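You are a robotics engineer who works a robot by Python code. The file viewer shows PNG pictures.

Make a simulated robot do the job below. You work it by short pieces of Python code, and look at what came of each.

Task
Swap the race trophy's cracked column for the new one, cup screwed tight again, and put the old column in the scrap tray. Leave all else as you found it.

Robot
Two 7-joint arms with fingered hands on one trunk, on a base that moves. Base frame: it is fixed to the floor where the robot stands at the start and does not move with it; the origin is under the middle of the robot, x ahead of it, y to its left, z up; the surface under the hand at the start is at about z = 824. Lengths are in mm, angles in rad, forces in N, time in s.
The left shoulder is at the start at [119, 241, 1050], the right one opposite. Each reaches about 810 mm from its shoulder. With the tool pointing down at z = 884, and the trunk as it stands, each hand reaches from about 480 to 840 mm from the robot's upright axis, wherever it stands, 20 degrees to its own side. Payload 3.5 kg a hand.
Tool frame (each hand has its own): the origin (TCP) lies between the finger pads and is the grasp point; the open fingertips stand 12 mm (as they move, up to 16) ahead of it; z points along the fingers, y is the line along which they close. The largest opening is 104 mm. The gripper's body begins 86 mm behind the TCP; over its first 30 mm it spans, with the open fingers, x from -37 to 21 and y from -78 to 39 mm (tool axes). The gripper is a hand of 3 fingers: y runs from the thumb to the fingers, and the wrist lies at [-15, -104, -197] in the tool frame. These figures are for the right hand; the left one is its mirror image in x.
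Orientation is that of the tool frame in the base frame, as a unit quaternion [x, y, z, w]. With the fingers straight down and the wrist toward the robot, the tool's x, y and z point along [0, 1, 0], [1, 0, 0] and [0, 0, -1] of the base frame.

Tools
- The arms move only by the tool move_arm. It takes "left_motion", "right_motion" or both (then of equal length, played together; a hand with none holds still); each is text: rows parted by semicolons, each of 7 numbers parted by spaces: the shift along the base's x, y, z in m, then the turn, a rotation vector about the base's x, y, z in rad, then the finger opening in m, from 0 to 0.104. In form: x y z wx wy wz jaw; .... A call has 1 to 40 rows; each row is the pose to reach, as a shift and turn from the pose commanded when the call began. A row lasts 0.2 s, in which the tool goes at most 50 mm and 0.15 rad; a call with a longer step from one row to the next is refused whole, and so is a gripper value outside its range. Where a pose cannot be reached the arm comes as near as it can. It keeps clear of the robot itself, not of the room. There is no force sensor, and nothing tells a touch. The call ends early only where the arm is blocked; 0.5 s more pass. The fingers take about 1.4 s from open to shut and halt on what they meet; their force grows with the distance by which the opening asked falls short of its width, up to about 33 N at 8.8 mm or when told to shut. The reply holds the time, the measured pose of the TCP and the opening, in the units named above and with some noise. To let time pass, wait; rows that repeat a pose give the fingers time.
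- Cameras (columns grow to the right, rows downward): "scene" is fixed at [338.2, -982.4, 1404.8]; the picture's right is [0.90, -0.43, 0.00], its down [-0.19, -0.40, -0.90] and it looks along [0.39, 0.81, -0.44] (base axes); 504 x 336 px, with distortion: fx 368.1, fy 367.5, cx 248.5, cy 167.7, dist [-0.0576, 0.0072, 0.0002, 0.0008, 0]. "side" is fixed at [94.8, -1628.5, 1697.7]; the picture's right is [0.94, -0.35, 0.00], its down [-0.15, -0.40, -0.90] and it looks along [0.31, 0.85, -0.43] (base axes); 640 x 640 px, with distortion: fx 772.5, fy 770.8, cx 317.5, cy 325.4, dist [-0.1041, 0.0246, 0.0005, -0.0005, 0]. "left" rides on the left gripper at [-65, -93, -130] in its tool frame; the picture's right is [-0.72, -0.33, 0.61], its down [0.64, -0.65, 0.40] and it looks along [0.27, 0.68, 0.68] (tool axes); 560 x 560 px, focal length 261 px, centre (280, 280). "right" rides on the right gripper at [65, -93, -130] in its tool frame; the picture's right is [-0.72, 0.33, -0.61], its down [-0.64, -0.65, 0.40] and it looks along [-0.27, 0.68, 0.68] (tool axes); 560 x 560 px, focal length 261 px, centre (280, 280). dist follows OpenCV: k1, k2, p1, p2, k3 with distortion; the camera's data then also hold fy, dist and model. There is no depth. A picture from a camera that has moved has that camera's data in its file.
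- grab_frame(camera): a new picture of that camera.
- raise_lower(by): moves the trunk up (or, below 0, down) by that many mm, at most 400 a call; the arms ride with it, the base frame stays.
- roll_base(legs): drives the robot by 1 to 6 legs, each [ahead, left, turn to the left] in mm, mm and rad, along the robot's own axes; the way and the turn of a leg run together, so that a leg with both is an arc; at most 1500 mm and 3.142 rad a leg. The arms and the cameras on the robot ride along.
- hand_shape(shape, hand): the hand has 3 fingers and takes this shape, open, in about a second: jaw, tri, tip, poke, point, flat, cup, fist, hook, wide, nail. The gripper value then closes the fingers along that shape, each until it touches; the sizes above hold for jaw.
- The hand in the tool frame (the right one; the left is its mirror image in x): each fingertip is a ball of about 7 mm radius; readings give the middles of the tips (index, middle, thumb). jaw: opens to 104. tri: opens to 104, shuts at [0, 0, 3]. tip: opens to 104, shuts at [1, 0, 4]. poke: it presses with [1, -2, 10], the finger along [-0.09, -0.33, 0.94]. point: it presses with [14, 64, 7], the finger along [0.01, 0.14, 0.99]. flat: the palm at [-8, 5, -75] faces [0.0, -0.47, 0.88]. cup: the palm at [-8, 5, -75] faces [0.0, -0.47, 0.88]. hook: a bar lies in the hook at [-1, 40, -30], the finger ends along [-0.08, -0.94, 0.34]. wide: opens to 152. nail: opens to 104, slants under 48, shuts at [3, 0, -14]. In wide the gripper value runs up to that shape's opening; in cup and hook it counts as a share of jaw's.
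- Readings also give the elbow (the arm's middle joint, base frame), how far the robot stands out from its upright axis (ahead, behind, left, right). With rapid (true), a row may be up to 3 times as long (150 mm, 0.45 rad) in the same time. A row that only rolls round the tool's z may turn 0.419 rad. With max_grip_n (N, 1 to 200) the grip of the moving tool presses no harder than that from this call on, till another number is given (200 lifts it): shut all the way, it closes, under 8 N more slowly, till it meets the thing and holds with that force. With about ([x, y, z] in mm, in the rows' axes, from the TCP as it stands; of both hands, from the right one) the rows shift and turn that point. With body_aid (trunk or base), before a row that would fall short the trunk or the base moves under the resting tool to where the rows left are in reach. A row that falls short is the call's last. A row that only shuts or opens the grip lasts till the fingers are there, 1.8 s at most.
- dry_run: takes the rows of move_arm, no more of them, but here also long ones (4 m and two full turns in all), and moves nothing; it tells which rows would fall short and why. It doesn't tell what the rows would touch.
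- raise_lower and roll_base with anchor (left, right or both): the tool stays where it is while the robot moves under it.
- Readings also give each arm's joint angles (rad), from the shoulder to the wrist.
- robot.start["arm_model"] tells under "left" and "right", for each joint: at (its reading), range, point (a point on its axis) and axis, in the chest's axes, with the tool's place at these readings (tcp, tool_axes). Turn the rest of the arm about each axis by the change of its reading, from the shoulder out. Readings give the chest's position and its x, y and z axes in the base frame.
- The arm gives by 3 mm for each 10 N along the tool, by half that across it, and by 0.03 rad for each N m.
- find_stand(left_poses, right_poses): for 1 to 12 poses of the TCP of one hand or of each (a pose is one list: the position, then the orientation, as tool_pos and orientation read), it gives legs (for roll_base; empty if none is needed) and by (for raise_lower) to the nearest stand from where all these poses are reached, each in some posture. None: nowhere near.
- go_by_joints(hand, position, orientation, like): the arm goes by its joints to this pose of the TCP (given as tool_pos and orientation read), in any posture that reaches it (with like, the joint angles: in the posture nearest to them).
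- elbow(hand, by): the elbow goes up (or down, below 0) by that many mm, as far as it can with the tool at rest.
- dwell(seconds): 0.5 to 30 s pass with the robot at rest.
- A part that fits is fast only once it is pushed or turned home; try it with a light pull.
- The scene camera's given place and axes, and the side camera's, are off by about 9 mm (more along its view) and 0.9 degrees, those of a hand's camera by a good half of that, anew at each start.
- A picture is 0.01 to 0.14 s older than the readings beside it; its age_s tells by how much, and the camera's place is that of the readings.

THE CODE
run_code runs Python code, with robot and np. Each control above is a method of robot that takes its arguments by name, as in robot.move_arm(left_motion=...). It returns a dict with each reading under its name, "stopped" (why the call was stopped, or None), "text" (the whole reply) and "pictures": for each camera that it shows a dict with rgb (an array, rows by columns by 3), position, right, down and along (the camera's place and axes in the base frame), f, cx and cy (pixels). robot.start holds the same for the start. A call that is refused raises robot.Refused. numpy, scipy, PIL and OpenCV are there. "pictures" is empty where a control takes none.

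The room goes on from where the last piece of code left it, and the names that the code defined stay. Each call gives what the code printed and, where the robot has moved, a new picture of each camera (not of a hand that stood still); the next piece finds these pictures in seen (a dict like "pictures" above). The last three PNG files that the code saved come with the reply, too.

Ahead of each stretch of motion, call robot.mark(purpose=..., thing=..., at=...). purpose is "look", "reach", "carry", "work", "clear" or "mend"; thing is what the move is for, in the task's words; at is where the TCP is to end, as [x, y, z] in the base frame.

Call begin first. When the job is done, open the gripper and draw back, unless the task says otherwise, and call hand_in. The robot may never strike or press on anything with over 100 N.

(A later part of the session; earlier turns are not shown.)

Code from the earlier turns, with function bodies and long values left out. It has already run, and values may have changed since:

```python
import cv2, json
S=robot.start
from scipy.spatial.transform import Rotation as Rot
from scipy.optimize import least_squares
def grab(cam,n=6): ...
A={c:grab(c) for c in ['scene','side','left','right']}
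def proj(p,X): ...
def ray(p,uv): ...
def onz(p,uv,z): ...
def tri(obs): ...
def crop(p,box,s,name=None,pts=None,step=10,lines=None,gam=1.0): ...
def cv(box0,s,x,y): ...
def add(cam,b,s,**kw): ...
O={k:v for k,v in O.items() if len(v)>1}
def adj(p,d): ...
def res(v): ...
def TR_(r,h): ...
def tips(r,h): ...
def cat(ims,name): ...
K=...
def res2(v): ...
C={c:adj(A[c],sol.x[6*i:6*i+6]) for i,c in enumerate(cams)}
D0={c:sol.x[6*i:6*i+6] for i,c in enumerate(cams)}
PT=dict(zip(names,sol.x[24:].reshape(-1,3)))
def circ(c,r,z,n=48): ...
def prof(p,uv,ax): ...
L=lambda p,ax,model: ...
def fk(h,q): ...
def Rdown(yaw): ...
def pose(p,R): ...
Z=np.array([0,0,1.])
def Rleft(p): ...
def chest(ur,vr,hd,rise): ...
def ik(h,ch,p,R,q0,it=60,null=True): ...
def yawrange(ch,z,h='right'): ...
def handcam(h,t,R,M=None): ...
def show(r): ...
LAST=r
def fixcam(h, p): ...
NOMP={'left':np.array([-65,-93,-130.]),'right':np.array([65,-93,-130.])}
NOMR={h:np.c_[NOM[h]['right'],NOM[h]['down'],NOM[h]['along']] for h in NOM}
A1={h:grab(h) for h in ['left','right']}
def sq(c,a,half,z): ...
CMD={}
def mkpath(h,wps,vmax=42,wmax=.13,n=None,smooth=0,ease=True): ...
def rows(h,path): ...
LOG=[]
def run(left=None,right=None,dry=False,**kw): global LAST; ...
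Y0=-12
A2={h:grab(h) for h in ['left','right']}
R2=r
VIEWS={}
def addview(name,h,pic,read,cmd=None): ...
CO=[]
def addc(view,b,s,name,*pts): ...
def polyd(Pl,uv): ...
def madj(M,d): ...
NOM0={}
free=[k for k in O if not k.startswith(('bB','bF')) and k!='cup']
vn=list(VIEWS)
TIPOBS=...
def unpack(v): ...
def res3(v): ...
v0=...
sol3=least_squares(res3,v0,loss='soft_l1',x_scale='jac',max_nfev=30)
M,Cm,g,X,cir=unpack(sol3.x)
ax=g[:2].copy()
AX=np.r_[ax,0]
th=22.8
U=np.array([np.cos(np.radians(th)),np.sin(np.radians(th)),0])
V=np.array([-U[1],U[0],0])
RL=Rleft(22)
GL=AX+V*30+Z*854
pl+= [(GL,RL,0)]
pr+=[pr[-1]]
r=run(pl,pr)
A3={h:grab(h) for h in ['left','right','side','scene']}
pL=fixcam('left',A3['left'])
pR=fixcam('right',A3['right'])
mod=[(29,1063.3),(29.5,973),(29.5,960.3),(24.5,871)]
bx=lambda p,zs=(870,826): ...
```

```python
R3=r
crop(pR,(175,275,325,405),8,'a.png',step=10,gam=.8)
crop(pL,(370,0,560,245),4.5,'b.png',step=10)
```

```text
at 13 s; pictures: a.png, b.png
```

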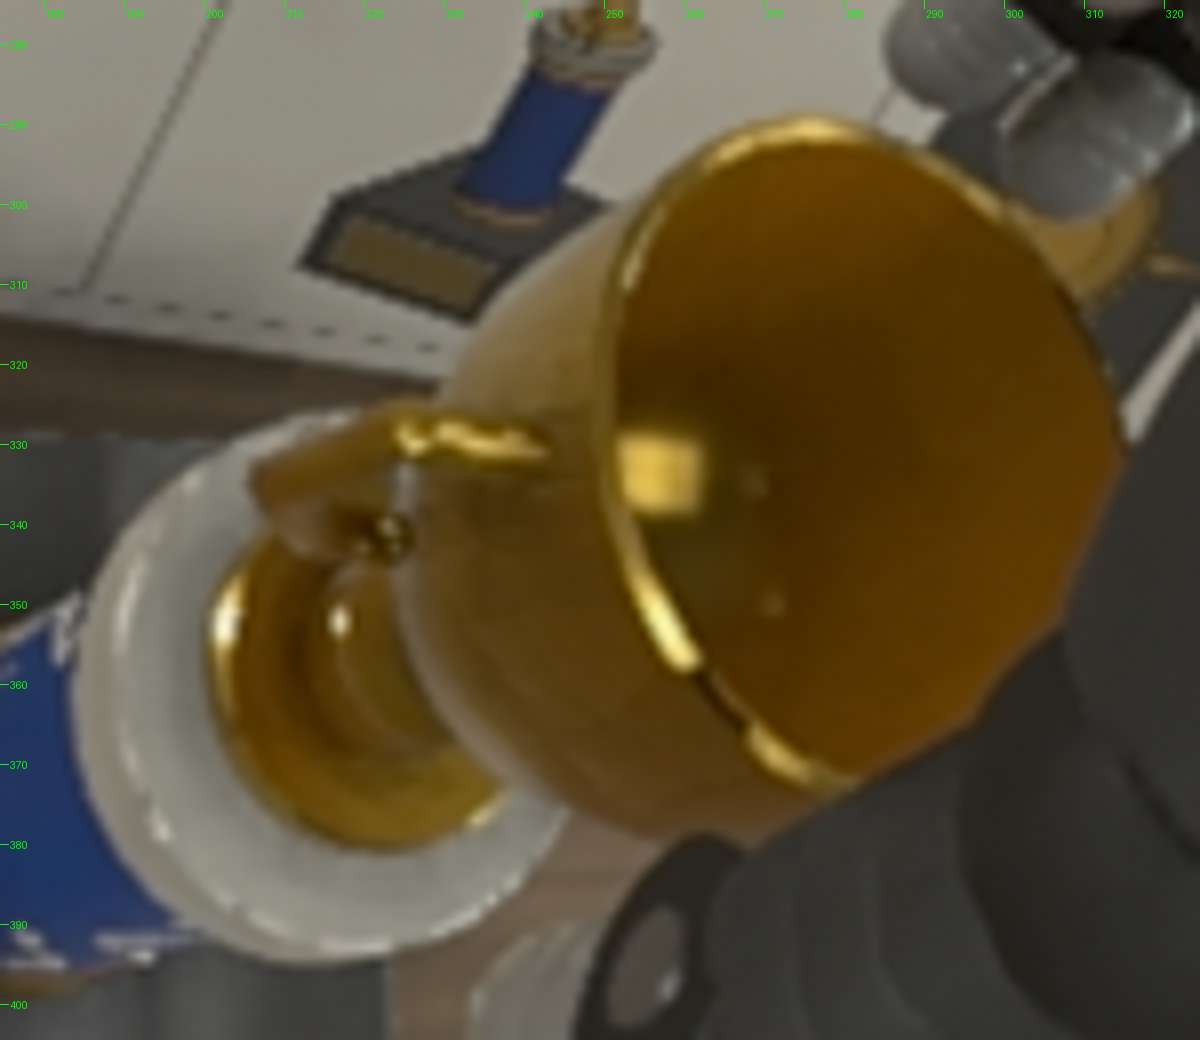

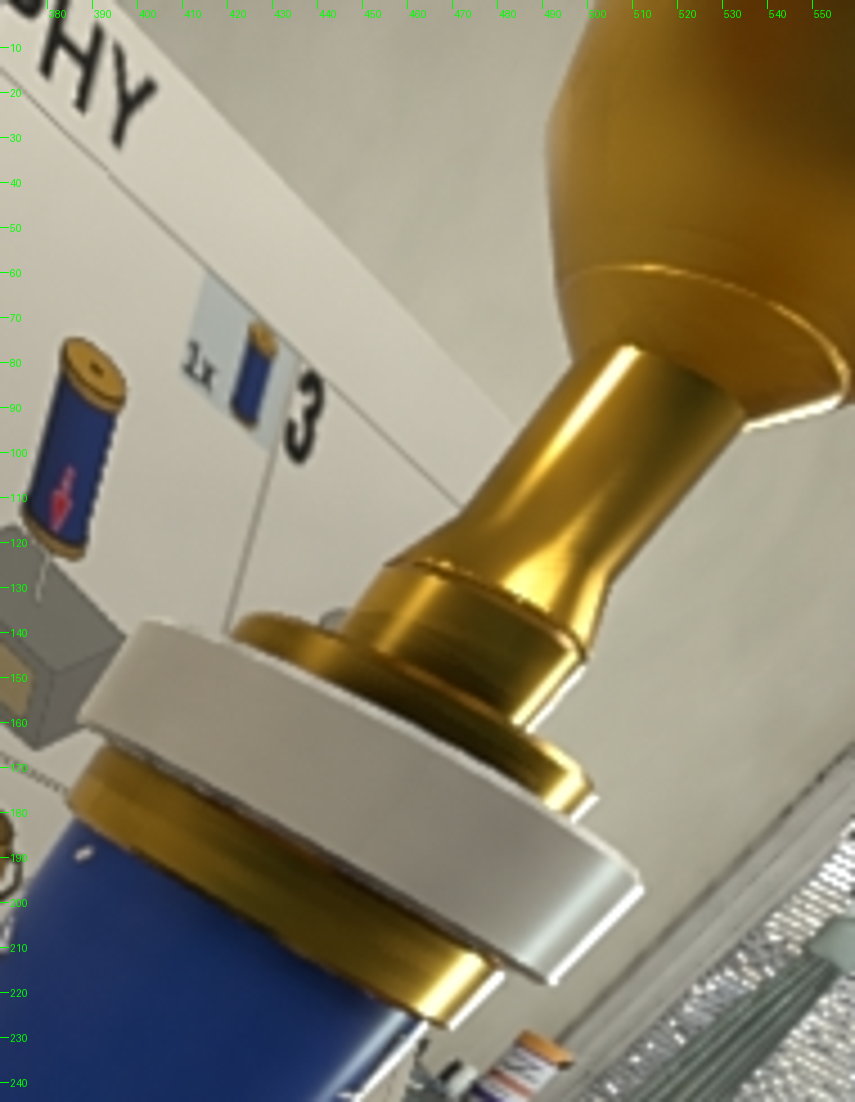

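```python
def fitc(p,uvs,r=None,z=None,x0=None):
    x0=np.array(x0,float)
    def f(v):
        rr=r if r is not None else v[2]; zz=z if z is not None else v[2]
        Pl=proj(p,circ(v[:2],rr,zz,n=120));return [polyd(Pl,uv) for uv in uvs]
    s=least_squares(f,x0[:2] if (r is not None and z is not None) else x0);return s.x.round(2),np.round(s.fun,1)
rim3=[cv((175,275),8,*x) for x in [(800,115),(900,137),(1000,200),(1080,305),(1118,410),(598,380),(612,250),(680,160),(615,570),(700,712),(800,790)]]
for rr in (27.5,28,28.5,29): print(rr,fitc(pR,rim3,r=rr,x0=[592,110,1062]))
d3=[cv((175,275),8,*x) for x in [(70,690),(100,835),(190,925),(310,963)]]
print(fitc(pR,d3,r=29,z=960.3,x0=[592,110]))
f3=[cv((175,275),8,*x) for x in [(207,650),(240,770),(390,852),(490,820),(235,570)]]
print(fitc(pR,f3,z=972,x0=[592,110,19]))
def edges(p,a,b):
    # left and right silhouette points of one circle -> azimuth, half angle, slopes
    da,db=ray(p,a),ray(p,b);az=[np.arctan2(d[1],d[0]) for d in (da,db)];sl=[d[2]/np.hypot(d[0],d[1]) for d in (da,db)]
    D=np.linalg.norm(p['position'][:2]-ax);m=np.mean(az);ha=abs(az[0]-az[1])/2
    c=p['position'][:2]+D*np.array([np.cos(m),np.sin(m)])
    return 'c',c.round(1),'r',round(D*np.sin(ha),2),'z',[round(p['position'][2]+s*D*np.cos(ha),1) for s in sl]
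for n,a,b in [('disc top',(145,620),(645,885)),('disc bot',(78,718),(553,987)),('cap top',(108,742),(503,972)),('cap bot',(66,803),(450,1030)),('foot top',(250,612),(597,795)),('collar',(385,565),(587,660)),('stem',(572,360),(746,425))]:
    print(n,edges(pL,cv((370,0),4.5,*a),cv((370,0),4.5,*b)))
```

```text
27.5 (array([ 585.83,  114.35, 1070.05]), array([-0.2, -0.1, -0.5, -0.2,  0.8,  1.5, -0.3, -0.1, -0.6, -0.5,  0.2]))
28 (array([ 587.21,  112.85, 1067.9 ]), array([-0.2, -0.1, -0.5, -0.2,  0.8,  1.5, -0.3, -0.1, -0.6, -0.5,  0.2]))
28.5 (array([ 588.59,  111.34, 1065.75]), array([-0.2, -0.1, -0.5, -0.2,  0.8,  1.5, -0.3, -0.1, -0.6, -0.5,  0.2]))
29 (array([ 589.97,  109.83, 1063.6 ]), array([-0.2, -0.1, -0.5, -0.2,  0.8,  1.5, -0.3, -0.1, -0.6, -0.5,  0.2]))
(array([590.73, 109.43]), array([ 0.1, -0.4,  0.3, -0.1]))
(array([592.48, 107.51,  20.81]), array([-0.5, -0.2,  0.6, -0.4,  0.5]))
disc top ('c', array([592.1, 110.8]), 'r', np.float64(28.45), 'z', [np.float64(970.4), np.float64(970.6)])
disc bot ('c', array([592.1, 110.8]), 'r', np.float64(28.82), 'z', [np.float64(959.2), np.float64(959.4)])
cap top ('c', array([592.1, 110.8]), 'r', np.float64(24.4), 'z', [np.float64(958.7), np.float64(958.3)])
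cap bot ('c', array([592.1, 110.8]), 'r', np.float64(24.51), 'z', [np.float64(951.2), np.float64(951.2)])
foot top ('c', array([592.1, 110.8]), 'r', np.float64(19.52), 'z', [np.float64(975.6), np.float64(975.5)])
collar ('c', array([592.2, 111. ]), 'r', np.float64(10.68), 'z', [np.float64(984.5), np.float64(984.9)])
stem ('c', array([592.2, 111. ]), 'r', np.float64(7.97), 'z', [np.float64(1004.3), np.float64(1004.9)])
at 13 s; pictures: none, as the robot has not moved
```

```python
CUPZ=1054.
robot.mark(purpose='work',thing='unscrew the cup',at=list(AX+Z*CUPZ))
pr=[(AX+Z*CUPZ,Rdown(Y0),70),(AX+Z*CUPZ,Rdown(Y0),0)]
r=run(right=pr);print(r['right_fingertips']);RG=r
B0={h:grab(h,3) for h in ['left','right']}
pr=mkpath('right',[(AX+Z*(CUPZ+.3),Rdown(Y0+35),0)],wmax=.14)
r=run(right=pr);print(r['left_fingertips'],r['right_fingertips'])
B1={h:grab(h,3) for h in ['left','right']}
cat([crop(B['right'],(160,260,380,440),3,step=20) for B in (B0,B1)],'a.png')
cat([crop(B['left'],(220,0,560,470),2,step=20) for B in (B0,B1)],'b.png')
```

```text
t 14.3 stopped None
left [578.9 140.6 854.5] dev [-1.5  2.2  0.5] [ 0.22 -0.29 -0.25] grip 118.1 q [ 0.7   0.18 -1.18  1.19  1.77 -0.18  0.15]
right [ 591.2  110.2 1054.9] dev [-0.8 -0.5  0.9] [-0.32  0.03  0.23] grip 48.8 q [ 2.01  0.53 -1.91  2.04  1.27 -1.72  2.28]
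[[5.7, 30.7, 4.3], [-10.8, 29.7, 3.0], [0.2, -34.8, 3.1]]
t 16.1 stopped None
left [578.9 140.3 854.3] dev [-1.5  1.9  0.3] [ 0.3  -0.34 -0.2 ] grip 118.0 q [ 0.72  0.18 -1.22  1.19  1.83 -0.16  0.12]
right [ 590.1  110.2 1055.2] dev [-1.9 -0.5  0.9] [-0.22 -0.13  0.1 ] grip 42.4 q [ 2.04  0.76 -1.95  2.21  1.06 -1.39  1.74]
[[-5.5, 65.9, -1.8], [10.1, 59.1, 4.2], [-0.6, -66.9, -3.0]] [[5.7, 30.7, 4.3], [-10.2, 29.9, 3.7], [1.6, -32.7, 3.4]]
at 16 s; pictures: scene, right, side, a.png, b.png
```

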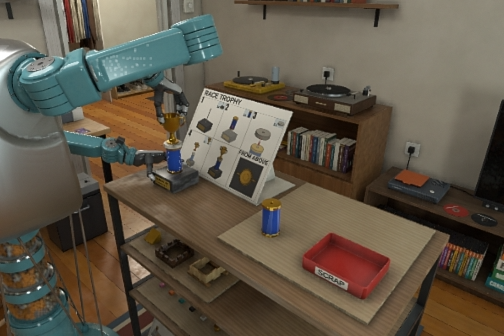

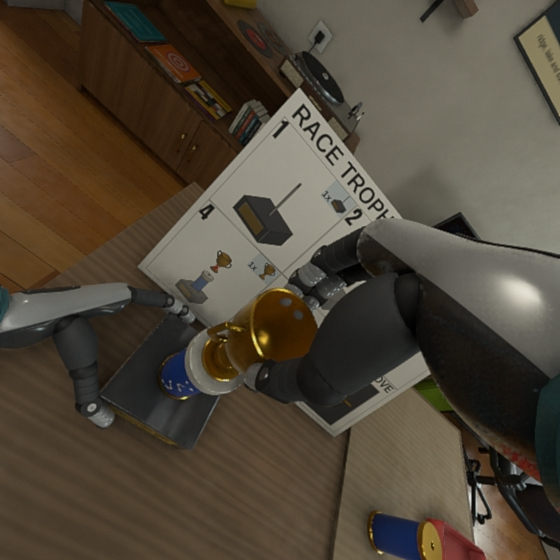

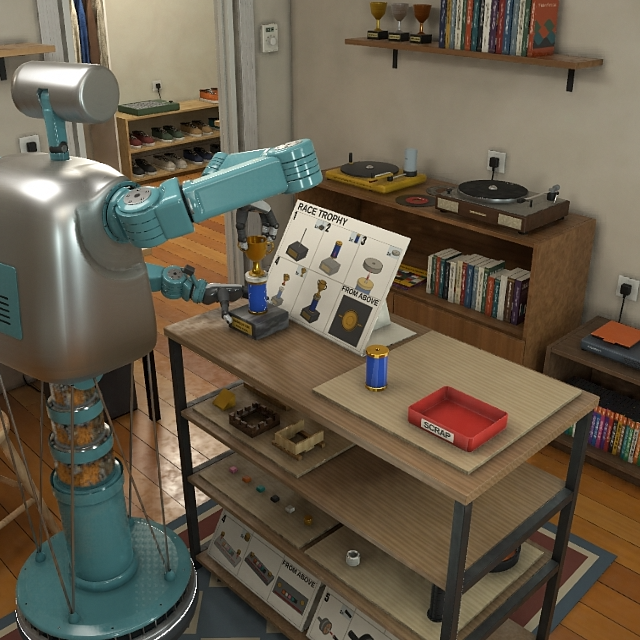

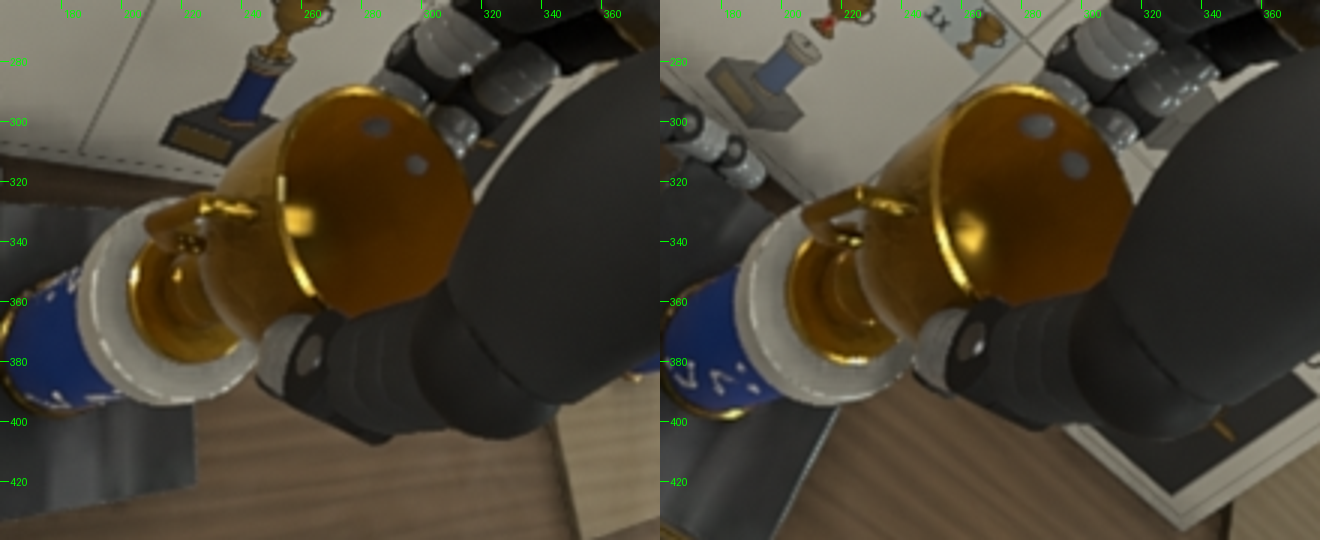

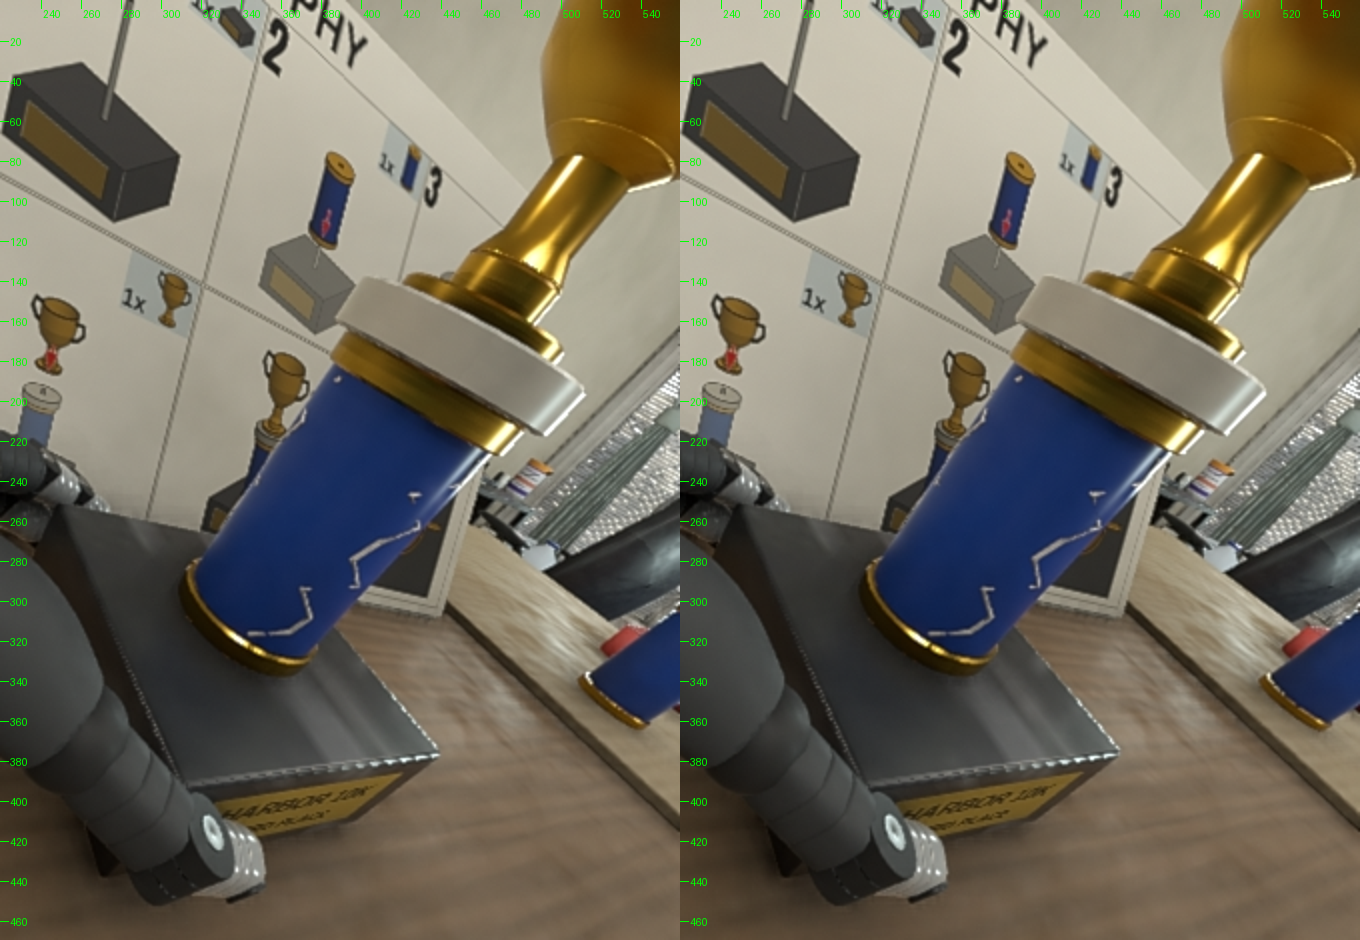

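```python
pr=mkpath('right',[(AX+Z*(CUPZ+1.5),Rdown(Y0+180),0)],wmax=.21)
print(len(pr))
r=run(right=pr,max_grip_n=18);print(r['left_fingertips'],r['right_fingertips'])
B2={h:grab(h,3) for h in ['left','right']}
cat([crop(B['right'],(160,260,380,440),3,step=20) for B in (B0,B2)],'a.png')
cat([crop(B['left'],(380,50,560,240),3.6,step=10) for B in (B0,B2)],'b.png')
```

```text
15
t 19.3 stopped None
left [579.  139.3 855.4] dev [-1.4  0.9  1.4] [ 0.19 -0.39 -0.08] grip 114.9 q [ 0.71  0.18 -1.21  1.18  1.83 -0.16  0.11]
right [ 589.9  111.  1056.3] dev [-2.1  0.3  0.8] [ 0.27  0.22 -0.18] grip 45.7 q [ 1.77  0.64 -1.7   1.34  2.31 -1.56 -1.65]
[[-5.8, 66.2, -0.2], [12.1, 57.8, 4.1], [1.3, -67.1, -3.6]] [[5.7, 30.7, 4.3], [-10.2, 29.9, 3.7], [1.2, -33.9, 3.7]]
at 19 s; pictures: scene, right, left, side, a.png, b.png
```

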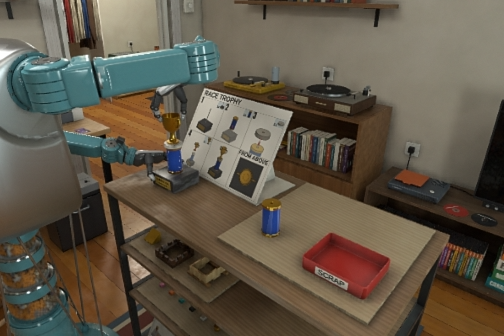

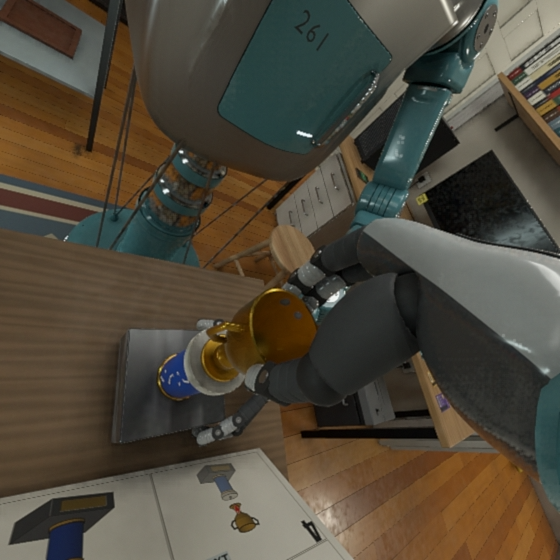

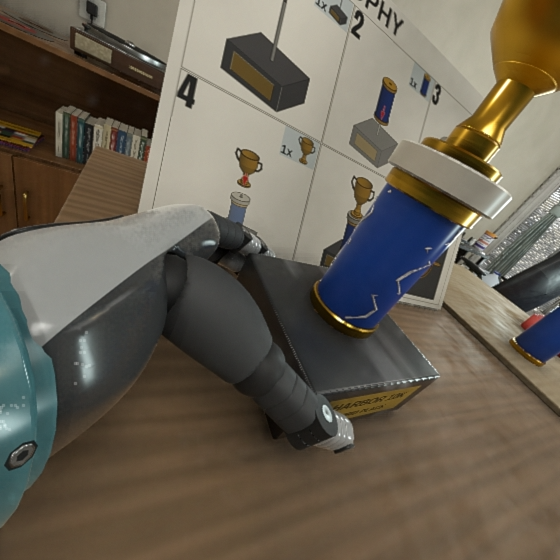

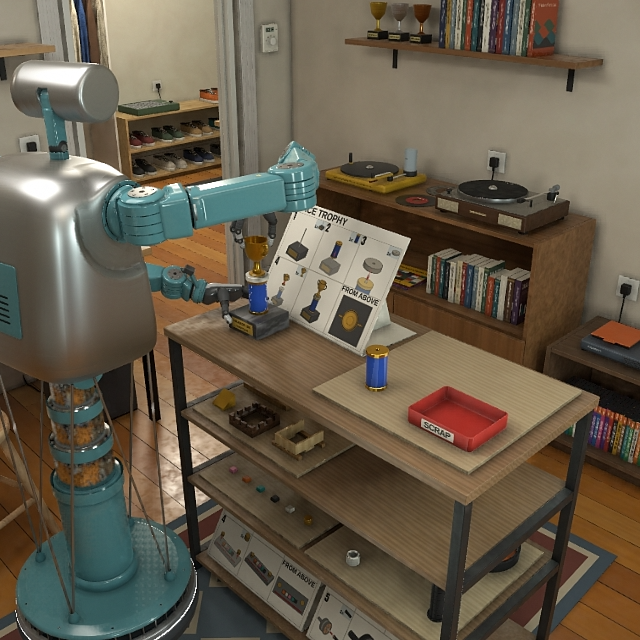

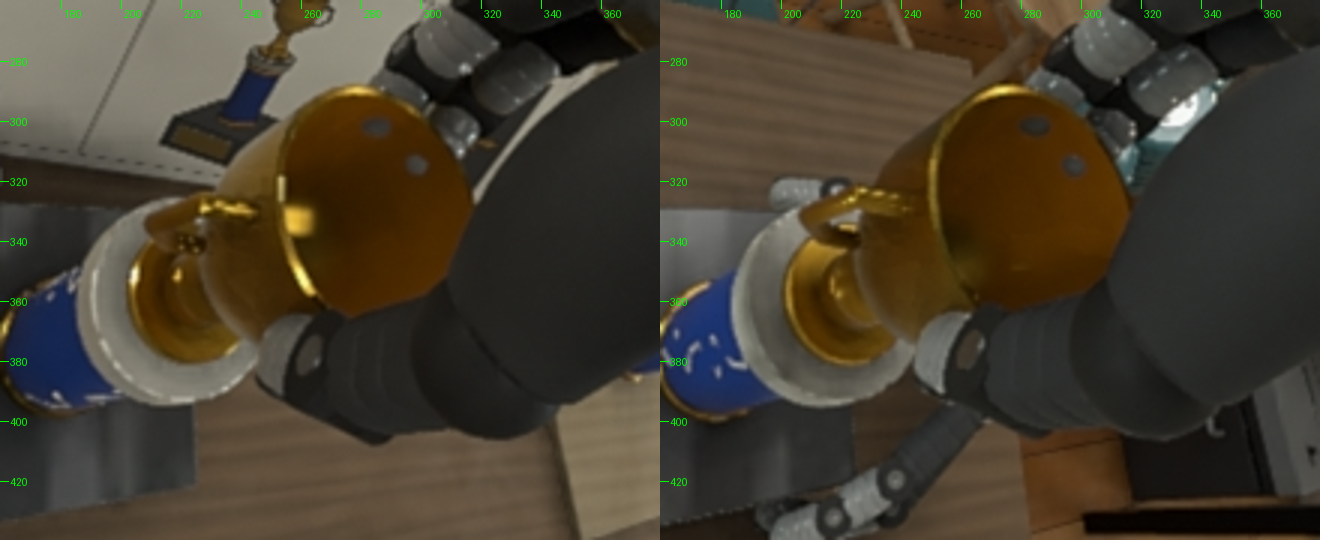

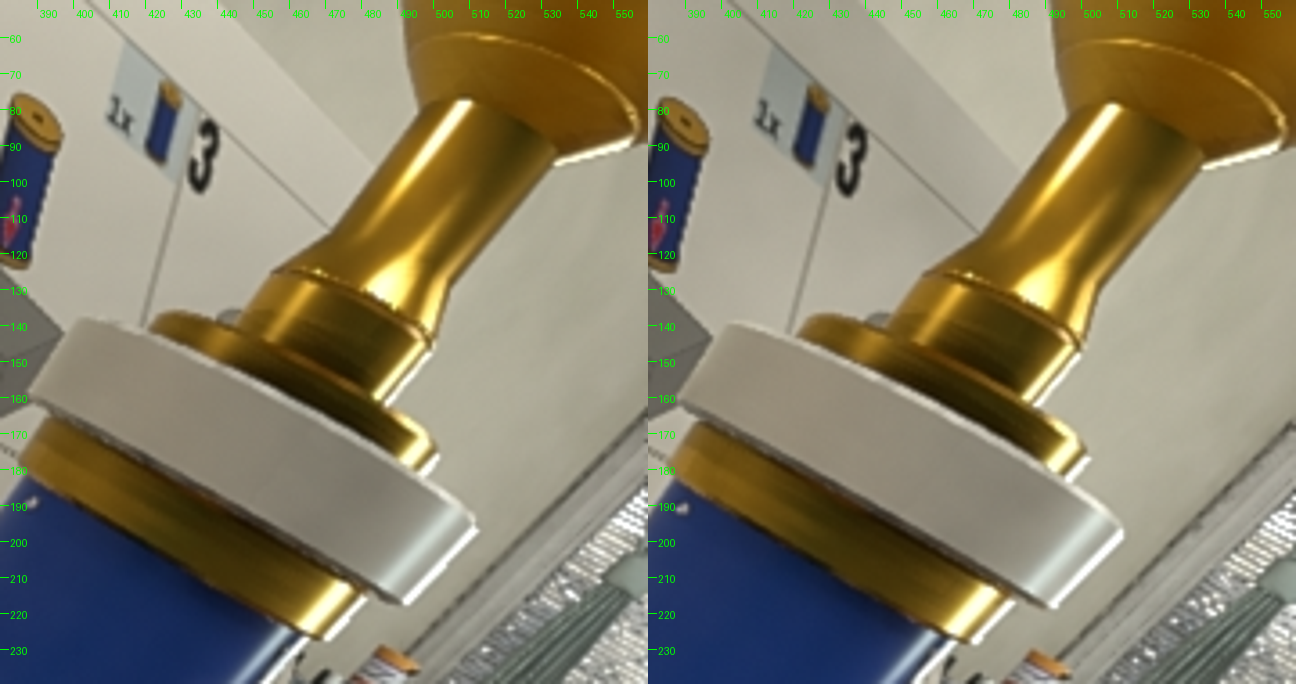

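```python
def shift(a,b,box,mask=None):
    ga=cv2.cvtColor(a['rgb'],cv2.COLOR_RGB2GRAY).astype(np.float32);gb=cv2.cvtColor(b['rgb'],cv2.COLOR_RGB2GRAY).astype(np.float32)
    x0,y0,x1,y1=box;W=np.array([[1,0,x0],[0,1,y0]],np.float32)
    cc,W=cv2.findTransformECC(ga[y0:y1,x0:x1],gb,W,cv2.MOTION_TRANSLATION,(3,100,1e-5),None,1)
    return np.round([W[0,2]-x0,W[1,2]-y0,cc],2)
def rel(a,b):
    for n,bx_ in dict(board=(300,20,400,120),colbot=(305,275,380,340),capR=(460,205,500,232),discL=(380,150,405,180),discR=(490,188,518,215),collarL=(448,110,475,136),collarR=(490,130,512,160),stemtop=(490,55,556,100),footL=(418,130,445,142)).items():
        try: print(n,shift(a,b,bx_))
        except Exception as e: print(n,'fail')
rel(B0['left'],B1['left']);print();rel(B0['left'],B2['left'])
print(proj(pL,AX+Z*985)-proj(pL,AX+Z*984))
```

```text
board [0.01 0.11 1.  ]
colbot [ 0.3  -0.2   0.99]
capR [ 0.15 -0.51  0.98]
discL [-0.01 -0.17  0.99]
discR [ 0.35 -0.72  0.97]
collarL [ 0.15 -0.67  0.99]
collarR [ 0.29 -0.79  0.97]
stemtop [ 0.19 -0.83  1.  ]
footL [ 0.44 -0.59  0.99]

board [-0.23  1.15  0.96]
colbot [0.82 0.42 0.97]
capR [-0.35  1.05  0.98]
discL [0.33 1.1  0.98]
discR [-0.64  1.29  0.95]
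collarL [0.54 0.84 0.98]
collarR [0.31 0.73 0.98]
stemtop [0.09 1.3  0.99]
footL [0.47 0.66 0.99]
[[ 1.777 -2.242]]
at 19 s; pictures: none, as the robot has not moved
```

```python
pr=[(AX+Z*(CUPZ+3),Rdown(Y0+180),0),(AX+Z*(CUPZ+4.5),Rdown(Y0+180),0)]
r=run(right=pr);print(r['left_fingertips'],r['right_fingertips'])
B3={h:grab(h,3) for h in ['left','right']}
rel(B2['left'],B3['left'])
print(shift(B2['right'],B3['right'],(245,285,290,320)),shift(B2['right'],B3['right'],(160,350,200,400)))
cat([crop(B['left'],(380,50,560,240),3.6,step=10) for B in (B2,B3)],'b.png')
```

```text
t 19.8 stopped None
left [579.1 139.3 855.5] dev [-1.3  0.9  1.5] [ 0.19 -0.39 -0.08] grip 114.9 q [ 0.71  0.18 -1.21  1.18  1.83 -0.16  0.11]
right [ 590.4  111.2 1056.7] dev [-1.6  0.5 -1.8] [ 0.02  0.16 -0.18] grip 45.7 q [ 1.77  0.64 -1.7   1.34  2.31 -1.56 -1.64]
[[-5.8, 66.2, -0.2], [12.1, 57.8, 4.1], [1.3, -67.1, -3.6]] [[5.7, 30.7, 4.3], [-10.2, 29.9, 3.7], [0.2, -33.7, 2.9]]
board [ 0.17 -0.    1.  ]
colbot [ 0.03 -0.15  0.99]
capR [-0.12 -0.33  0.99]
discL [-0.04 -0.1   0.99]
discR [-0.11 -0.34  0.98]
collarL [-0.18 -0.3   0.99]
collarR [-0.3  -0.27  0.99]
stemtop [-0.41 -0.22  1.  ]
footL [ 0.04 -0.21  0.99]
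[-0.12  0.19  0.98] [ 0.59 -0.13  0.97]
at 20 s; pictures: scene, side, b.png
```

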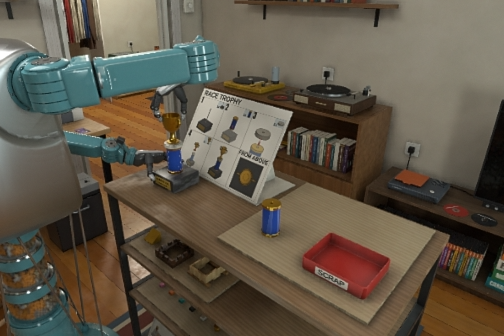

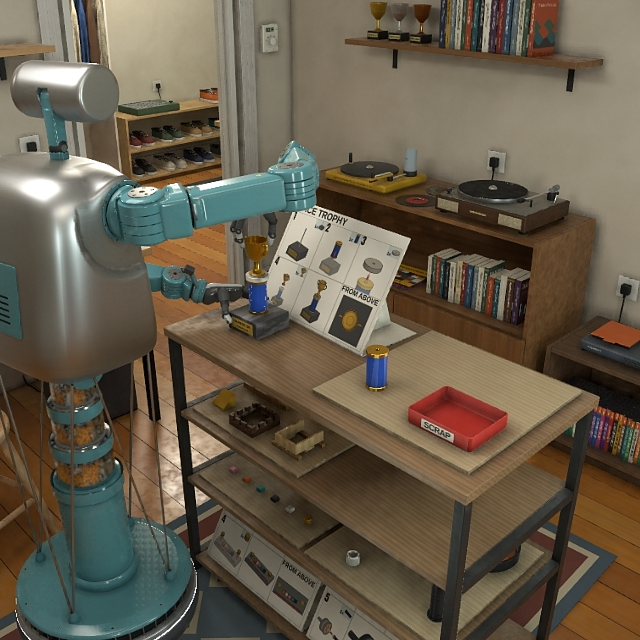

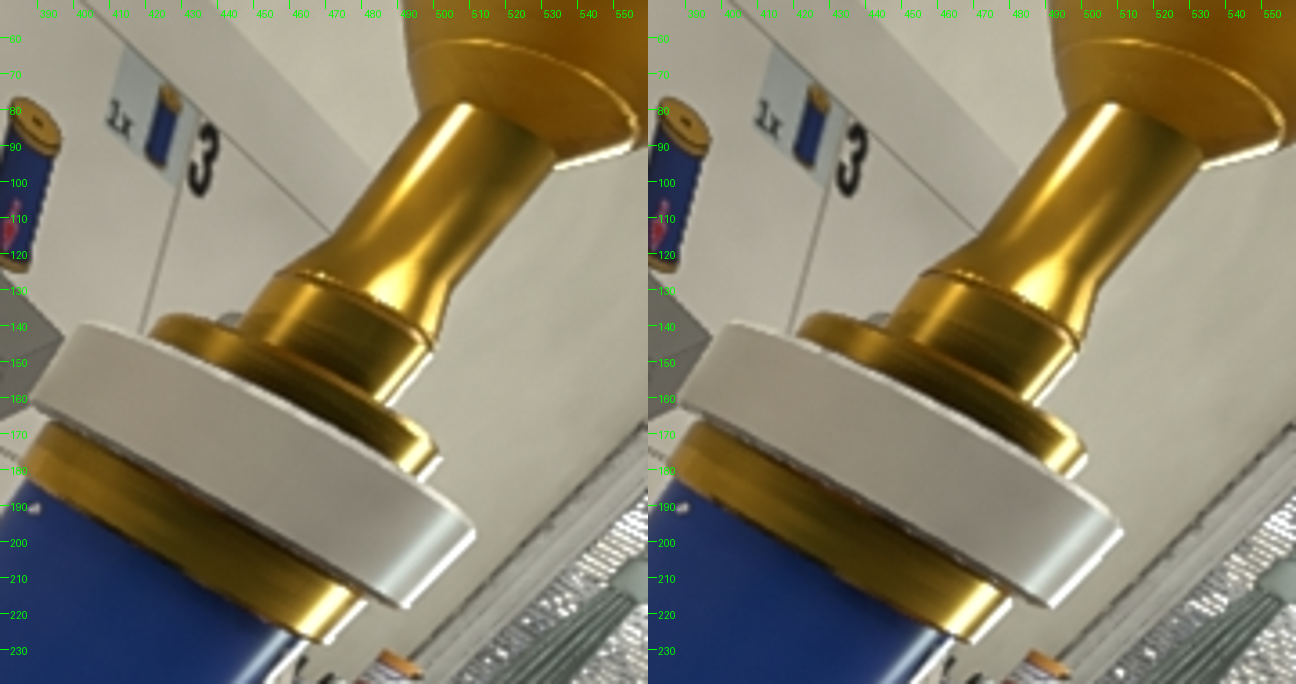

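```python
def onplane(p,uv,p0,n):
    d=ray(p,uv);return p['position']+d*((p0-p['position'])@n)/(d@n)
for nm,p,b,s,pts in [('R0',Cm['right'],(0,150),3.5,[(66,138),(48,97),(0,85)]),('L0',Cm['left'],(370,235),7,[(385,105),(424,140),(120,522),(148,572)]),('R2',Cm['R2'],(95,270),5,[(965,398),(475,390),(410,412)])]:
    for x in pts:
        X_=onplane(p,cv(b,s,*x),AX,U);print(nm,round((X_-AX)@V,1),round(X_[2],1))
```

```text
R0 -46.8 1046.9
R0 -43.5 1063.1
R0 -32.6 1059.4
L0 -42.2 1062.8
L0 -46.3 1042.5
L0 43.9 1064.3
L0 47.0 1044.9
R2 -47.9 1056.8
R2 42.6 1058.9
R2 46.4 1044.7
at 20 s; pictures: none, as the robot has not moved
```

```python
def swing(y_from,y_to,z0,z1,c=None,jaw_end=80):
    c=AX if c is None else c
    s=np.sign(y_to-y_from);z=max(z0,z1)+15
    pa=[(CMD['right'][0].copy(),CMD['right'][1],104),(c+Z*(z-6),Rdown(y_from+s*4),104),(c+Z*z,Rdown(y_from+s*12),104)]
    a,b=y_from+s*12,y_to-s*20;n=int(np.ceil(abs(b-a)/19))
    pa+=[(c+Z*z,Rdown(y),104) for y in np.linspace(a,b,n+1)[1:]]
    pa+=[(c+Z*(z1+9),Rdown(y_to-s*12),96),(c+Z*(z1+3),Rdown(y_to-s*4),88),(c+Z*z1,Rdown(y_to),jaw_end),(c+Z*z1,Rdown(y_to),0)]
    return pa
def stroke(y_from,y_to,z0,z1,c=None,n=14):
    c=AX if c is None else c
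    w=np.ones(n);w[0]=w[-1]=.35;w[1]=w[-2]=.75;u=np.cumsum(w)/w.sum()
    return [(c+Z*(z0+(z1-z0)*t),Rdown(y_from+(y_to-y_from)*t),0) for t in u]
pr=swing(Y0+180,Y0,CUPZ+1,CUPZ)
r=run(right=pr);print(r['right_fingertips'])
B4={h:grab(h,3) for h in ['left','right']}
r=run(right=stroke(Y0,Y0+180,CUPZ,CUPZ+3.5));print(r['left_fingertips'],r['right_fingertips'])
B5={h:grab(h,3) for h in ['left','right']}
rel(B0['left'],B4['left']);print();rel(B0['left'],B5['left'])
cat([crop(B['right'],(160,260,380,440),3,step=20) for B in (B4,B5)],'a.png')
cat([crop(B['left'],(380,50,560,240),3.6,step=10) for B in (B4,B5)],'b.png')
```

```text
t 29.4 stopped None
left [579.2 140.3 855. ] dev [-1.2  1.9  1. ] [ 0.3  -0.34 -0.2 ] grip 113.5 q [ 0.73  0.19 -1.23  1.2   1.81 -0.15  0.15]
right [ 590.2  111.8 1057.6] dev [-1.8  1.1  3.6] [ 0.23 -0.11  0.23] grip 50.5 q [ 2.1   0.5  -2.01  2.05  1.32 -1.64  2.31]
[[5.6, 32.9, 4.9], [-11.3, 32.1, 3.2], [-0.4, -33.3, 2.6]]
t 32.8 stopped None
left [579.9 139.9 854.7] dev [-0.5  1.5  0.7] [ 0.25 -0.35  0.1 ] grip 115.3 q [ 0.73  0.18 -1.23  1.19  1.81 -0.15  0.15]
right [ 592.2  108.8 1059.3] dev [ 0.2 -1.9  1.8] [ 0.16 -0.02 -0.34] grip 47.3 q [ 1.79  0.64 -1.73  1.35  2.33 -1.55 -1.65]
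[[-6.2, 64.2, -0.6], [11.2, 57.7, 3.6], [0.6, -63.7, -1.8]] [[6.3, 30.9, 3.9], [-10.4, 31.2, 4.7], [1.4, -33.4, 2.3]]
board [-0.54  0.78  0.99]
colbot [ 1.14 -0.5   0.97]
capR [-0.73  0.37  0.98]
discL [0.27 0.63 0.98]
discR [-1.23  0.75  0.96]
collarL [0.13 0.62 0.99]
collarR [-0.33  0.46  0.98]
stemtop [-0.6   1.23  0.99]
footL [-0.04  0.38  0.98]

board [0.61 0.99 0.95]
colbot [ 1.64 -0.55  0.96]
capR [-0.98  0.13  0.97]
discL [0.23 1.03 0.99]
discR [-1.6   0.37  0.94]
collarL [ 0.51 -0.81  0.98]
collarR [ 0.4  -1.08  0.97]
stemtop [-0.01 -0.76  0.99]
footL [ 1.22 -0.71  0.97]
at 33 s; pictures: scene, side, a.png, b.png
```

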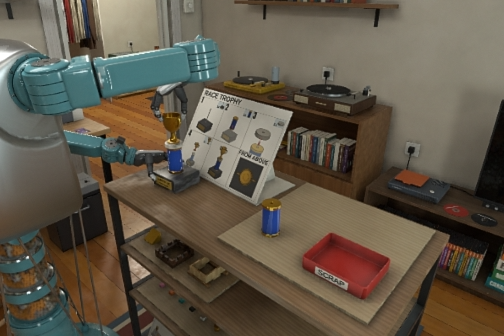

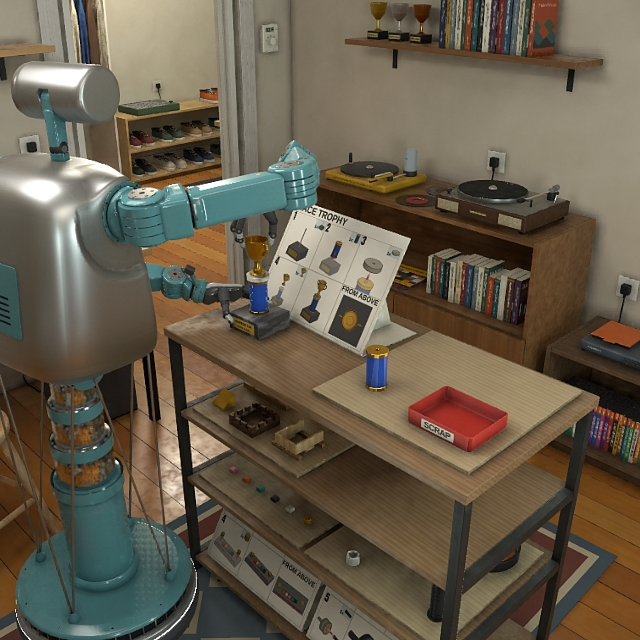

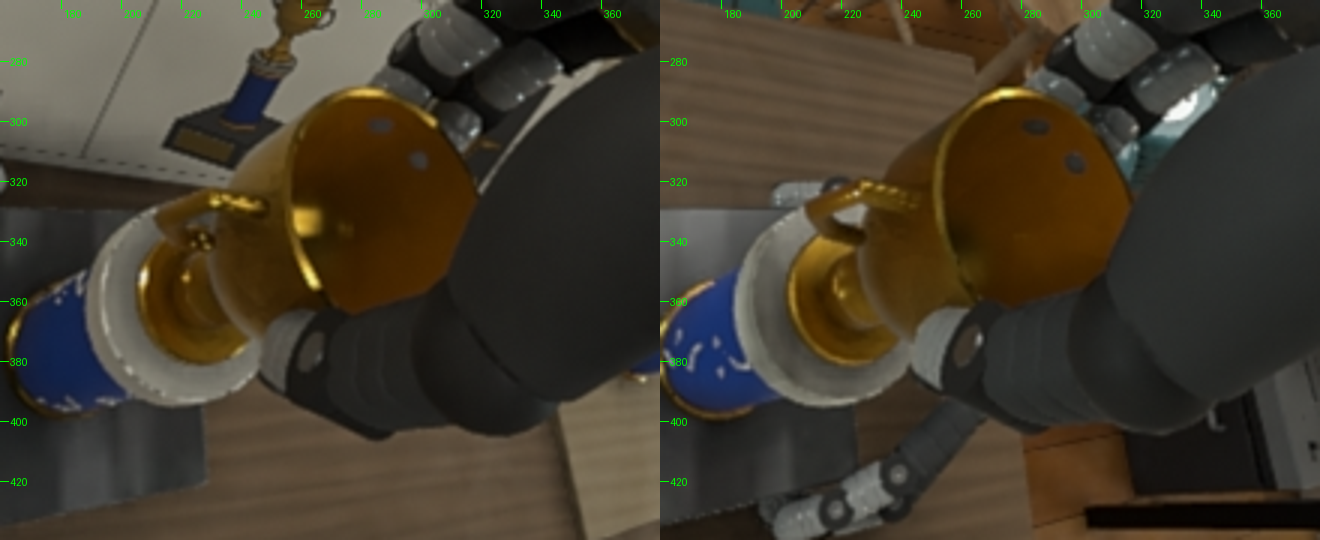

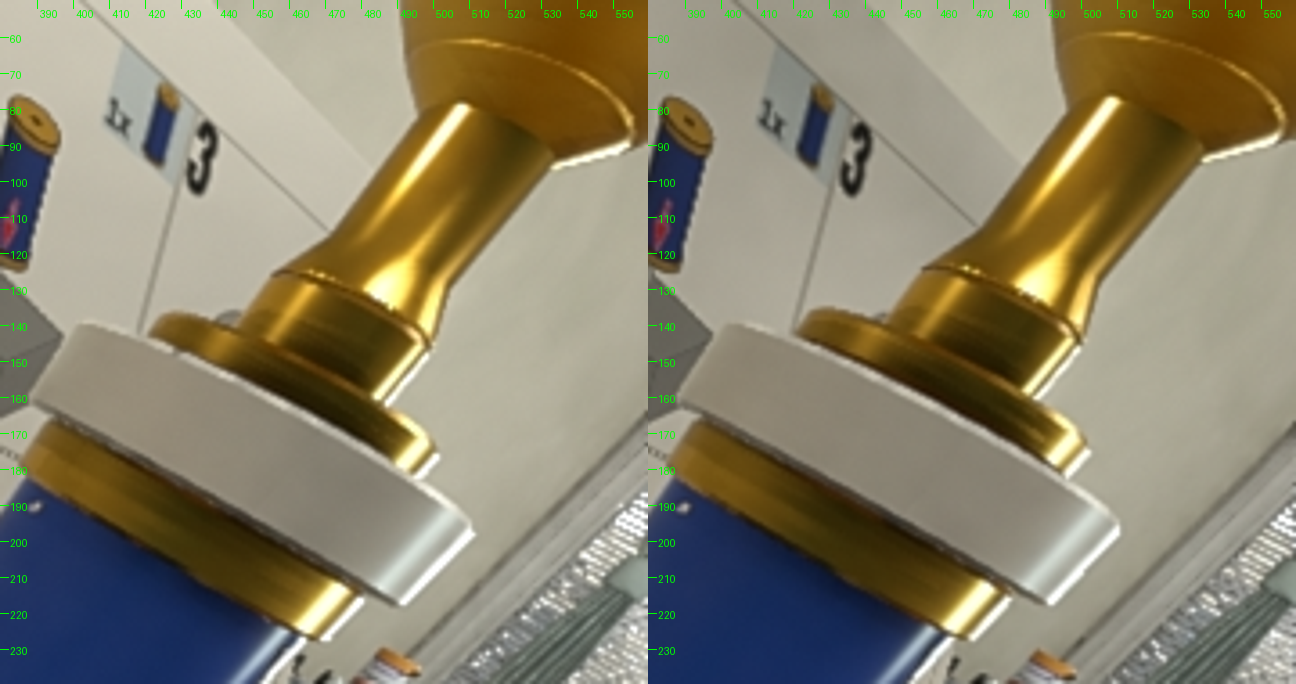

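```python
for nm,B in [('B2',B2),('B3',B3),('B5',B5),('B0',B0),('B4',B4)]:
    print(nm,fixcam('right',B['right'])['t'],'rim',shift(B2['right'],B['right'],(245,285,290,320)),'disc',shift(B2['right'],B['right'],(180,345,198,390)),'board',shift(B2['right'],B['right'],(20,470,300,550)) if nm in('B3','B5') else '')
for c,x in LOG: print(x['t'],c['right'][0][2],x['right_tool_pos'],x['chest position'])
```

```text
B2 [ 590.671  108.675 1055.019] rim [0. 0. 1.] disc [0. 0. 1.] board 
B3 [ 590.689  110.344 1056.54 ] rim [-0.12  0.19  0.98] disc [ 0.42 -0.22  0.99] board [ 0.92 -0.74  1.  ]
B5 [ 592.915  109.094 1056.815] rim [1.54 0.94 0.97] disc [0.94 0.29 0.98] board [ 1.96 -4.06  0.98]
B0 [ 590.433  111.442 1055.498] rim [ 4.69 -0.11  0.7 ] disc [3.01 0.55 0.65] board 
B4 [ 591.375  111.917 1056.681] rim [6.77 0.23 0.73] disc [ 6.98 -3.21  0.62] board 
9.8 1105.0 [590.9, 110.6, 1105.8] [141.1, 7.8, 1242.0]
12.5 1056.0 [590.7, 111.6, 1058.2] [140.7, 8.1, 1242.1]
14.3 1054.0 [591.2, 110.2, 1054.9] [140.9, 8.3, 1242.1]
16.1 1054.3 [590.1, 110.2, 1055.2] [140.5, 8.2, 1242.3]
19.3 1055.5 [589.9, 111.0, 1056.3] [140.5, 9.2, 1244.3]
19.8 1058.5 [590.4, 111.2, 1056.7] [140.7, 9.1, 1244.2]
29.4 1054.0 [590.2, 111.8, 1057.6] [141.0, 7.9, 1243.8]
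32.8 1057.5 [592.2, 108.8, 1059.3] [140.1, 7.1, 1242.6]
at 33 s; pictures: none, as the robot has not moved
```

```python
def rise(a,b):
    cup=(shift(a,b,(448,105,480,136))[:2]+shift(a,b,(488,125,514,160))[:2])/2
    disc=(shift(a,b,(380,150,405,180))[:2]+shift(a,b,(490,188,518,215))[:2])/2
    d=np.array([1.777,-2.242]);return round(float((cup-disc)@d/(d@d)),2)
print([rise(B0['left'],B['left']) for B in (B1,B2,B3,B4,B5)])
halves=2;HB=[B5]
def cycle():
    global halves
    run(right=swing(Y0+180,Y0,CUPZ+1,CUPZ)+stroke(Y0,Y0+180,CUPZ,CUPZ+4));halves+=1
    B={h:grab(h,3) for h in ['left','right']};HB.append(B)
    print(halves,'rise',rise(HB[-2]['left'],B['left']),LAST['left_fingertips'],LAST['right_fingertips'])
cycle()
cat([crop(B['right'],(160,260,380,440),3,step=20) for B in HB[-2:]],'a.png')
cat([crop(B['left'],(380,50,560,240),3.6,step=10) for B in HB[-2:]],'b.png')
```

```text
[0.07, 0.25, 0.19, 0.12, 0.7]
t 45.9 stopped None
left [578.5 139.5 856.2] dev [-1.9  1.1  2.2] [ 0.33 -0.82 -0.47] grip 102.4 q [ 0.72  0.18 -1.21  1.2   1.81 -0.16  0.12]
right [ 595.5  110.3 1058.5] dev [ 3.5 -0.4  0.5] [ 0.4  -0.86 -0.09] grip 49.1 q [ 1.78  0.64 -1.7   1.34  2.31 -1.56 -1.65]
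Traceback (most recent call last):
  File "code30", line 13, in <module>
    cycle()
    ~~~~~^^
  File "code30", line 12, in cycle
    print(halves,'rise',rise(HB[-2]['left'],B['left']),LAST['left_fingertips'],LAST['right_fingertips'])
                        ~~~~^^^^^^^^^^^^^^^^^^^^^^^^^^
  File "code30", line 3, in rise
    cup=(shift(a,b,(448,105,480,136))[:2]+shift(a,b,(488,125,514,160))[:2])/2
                                          ~~~~~^^^^^^^^^^^^^^^^^^^^^^^
  File "code25", line 5, in shift
    cc,W=cv2.findTransformECC(ga[y0:y1,x0:x1],gb,W,cv2.MOTION_TRANSLATION,(3,100,1e-5),None,1)
         ~~~~~~~~~~~~~~~~~~~~^^^^^^^^^^^^^^^^^^^^^^^^^^^^^^^^^^^^^^^^^^^^^^^^^^^^^^^^^^^^^^^^^
cv2.error: OpenCV(4.12.0) /io/opencv/modules/video/src/ecc.cpp:589: error: (-7:Iterations do not converge) The algorithm stopped before its convergence. The correlation is going to be minimized. Images may be uncorrelated or non-overlapped in function 'findTransformECC'
at 46 s; pictures: scene, right, left, side
```

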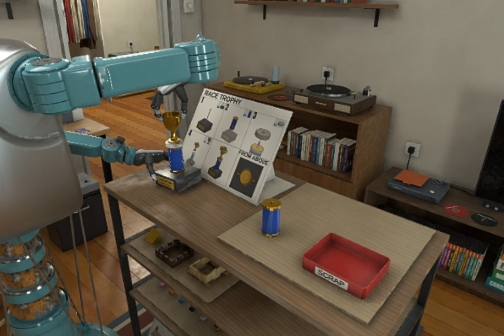

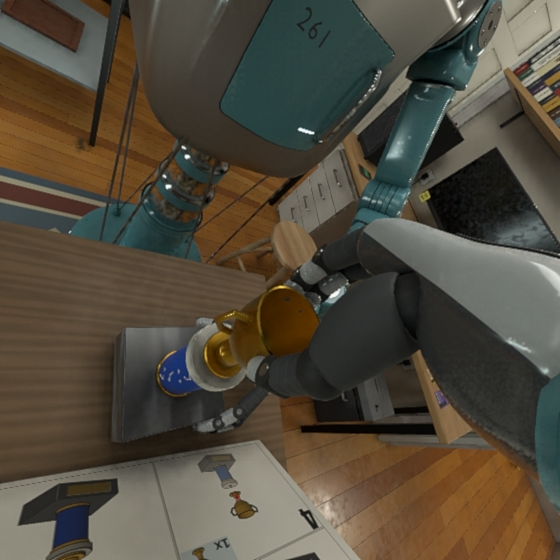

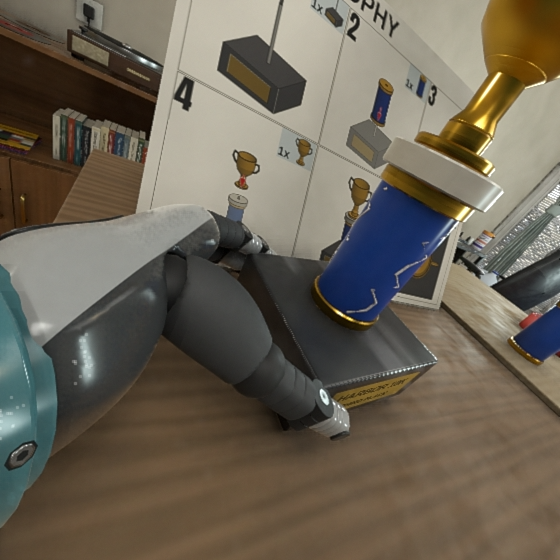

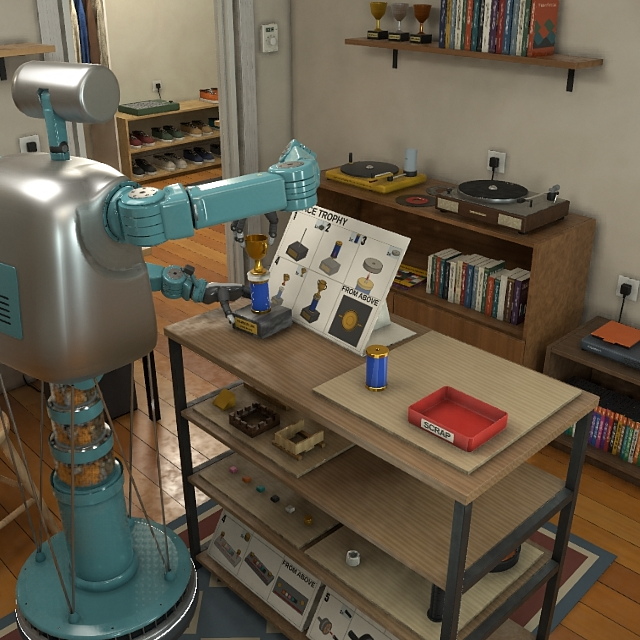

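```python
print(LAST['left_fingertips'],LAST['right_fingertips'])
B=HB[-1];pL=fixcam('left',B['left']);pR=fixcam('right',B['right']);print(pL['t'],pR['t'])
mod=[(28.7,970.7),(28.7,959),(24.5,871)]
crop(pL,(220,20,560,460),2.6,'a.png',step=20,lines=L(pL,ax,mod)+bx(pL),gam=.75)
crop(pR,(90,270,340,460),4.5,'b.png',step=20,lines=L(pR,ax,mod+[(29,1064)])+bx(pR),gam=.75)
sd=grab('side');cat([crop(x,(205,215,305,350),6) for x in (A3['side'],sd)],'c.png')
```

```text
[[-7.2, 63.0, -0.7], [10.2, 61.0, 3.5], [1.1, -62.0, 0.3]] [[5.9, 36.6, 3.4], [-10.4, 34.8, 4.2], [1.3, -29.2, 3.0]]
[579.601 137.886 856.623] [ 597.52   109.525 1058.959]
at 46 s; pictures: a.png, b.png, c.png
```

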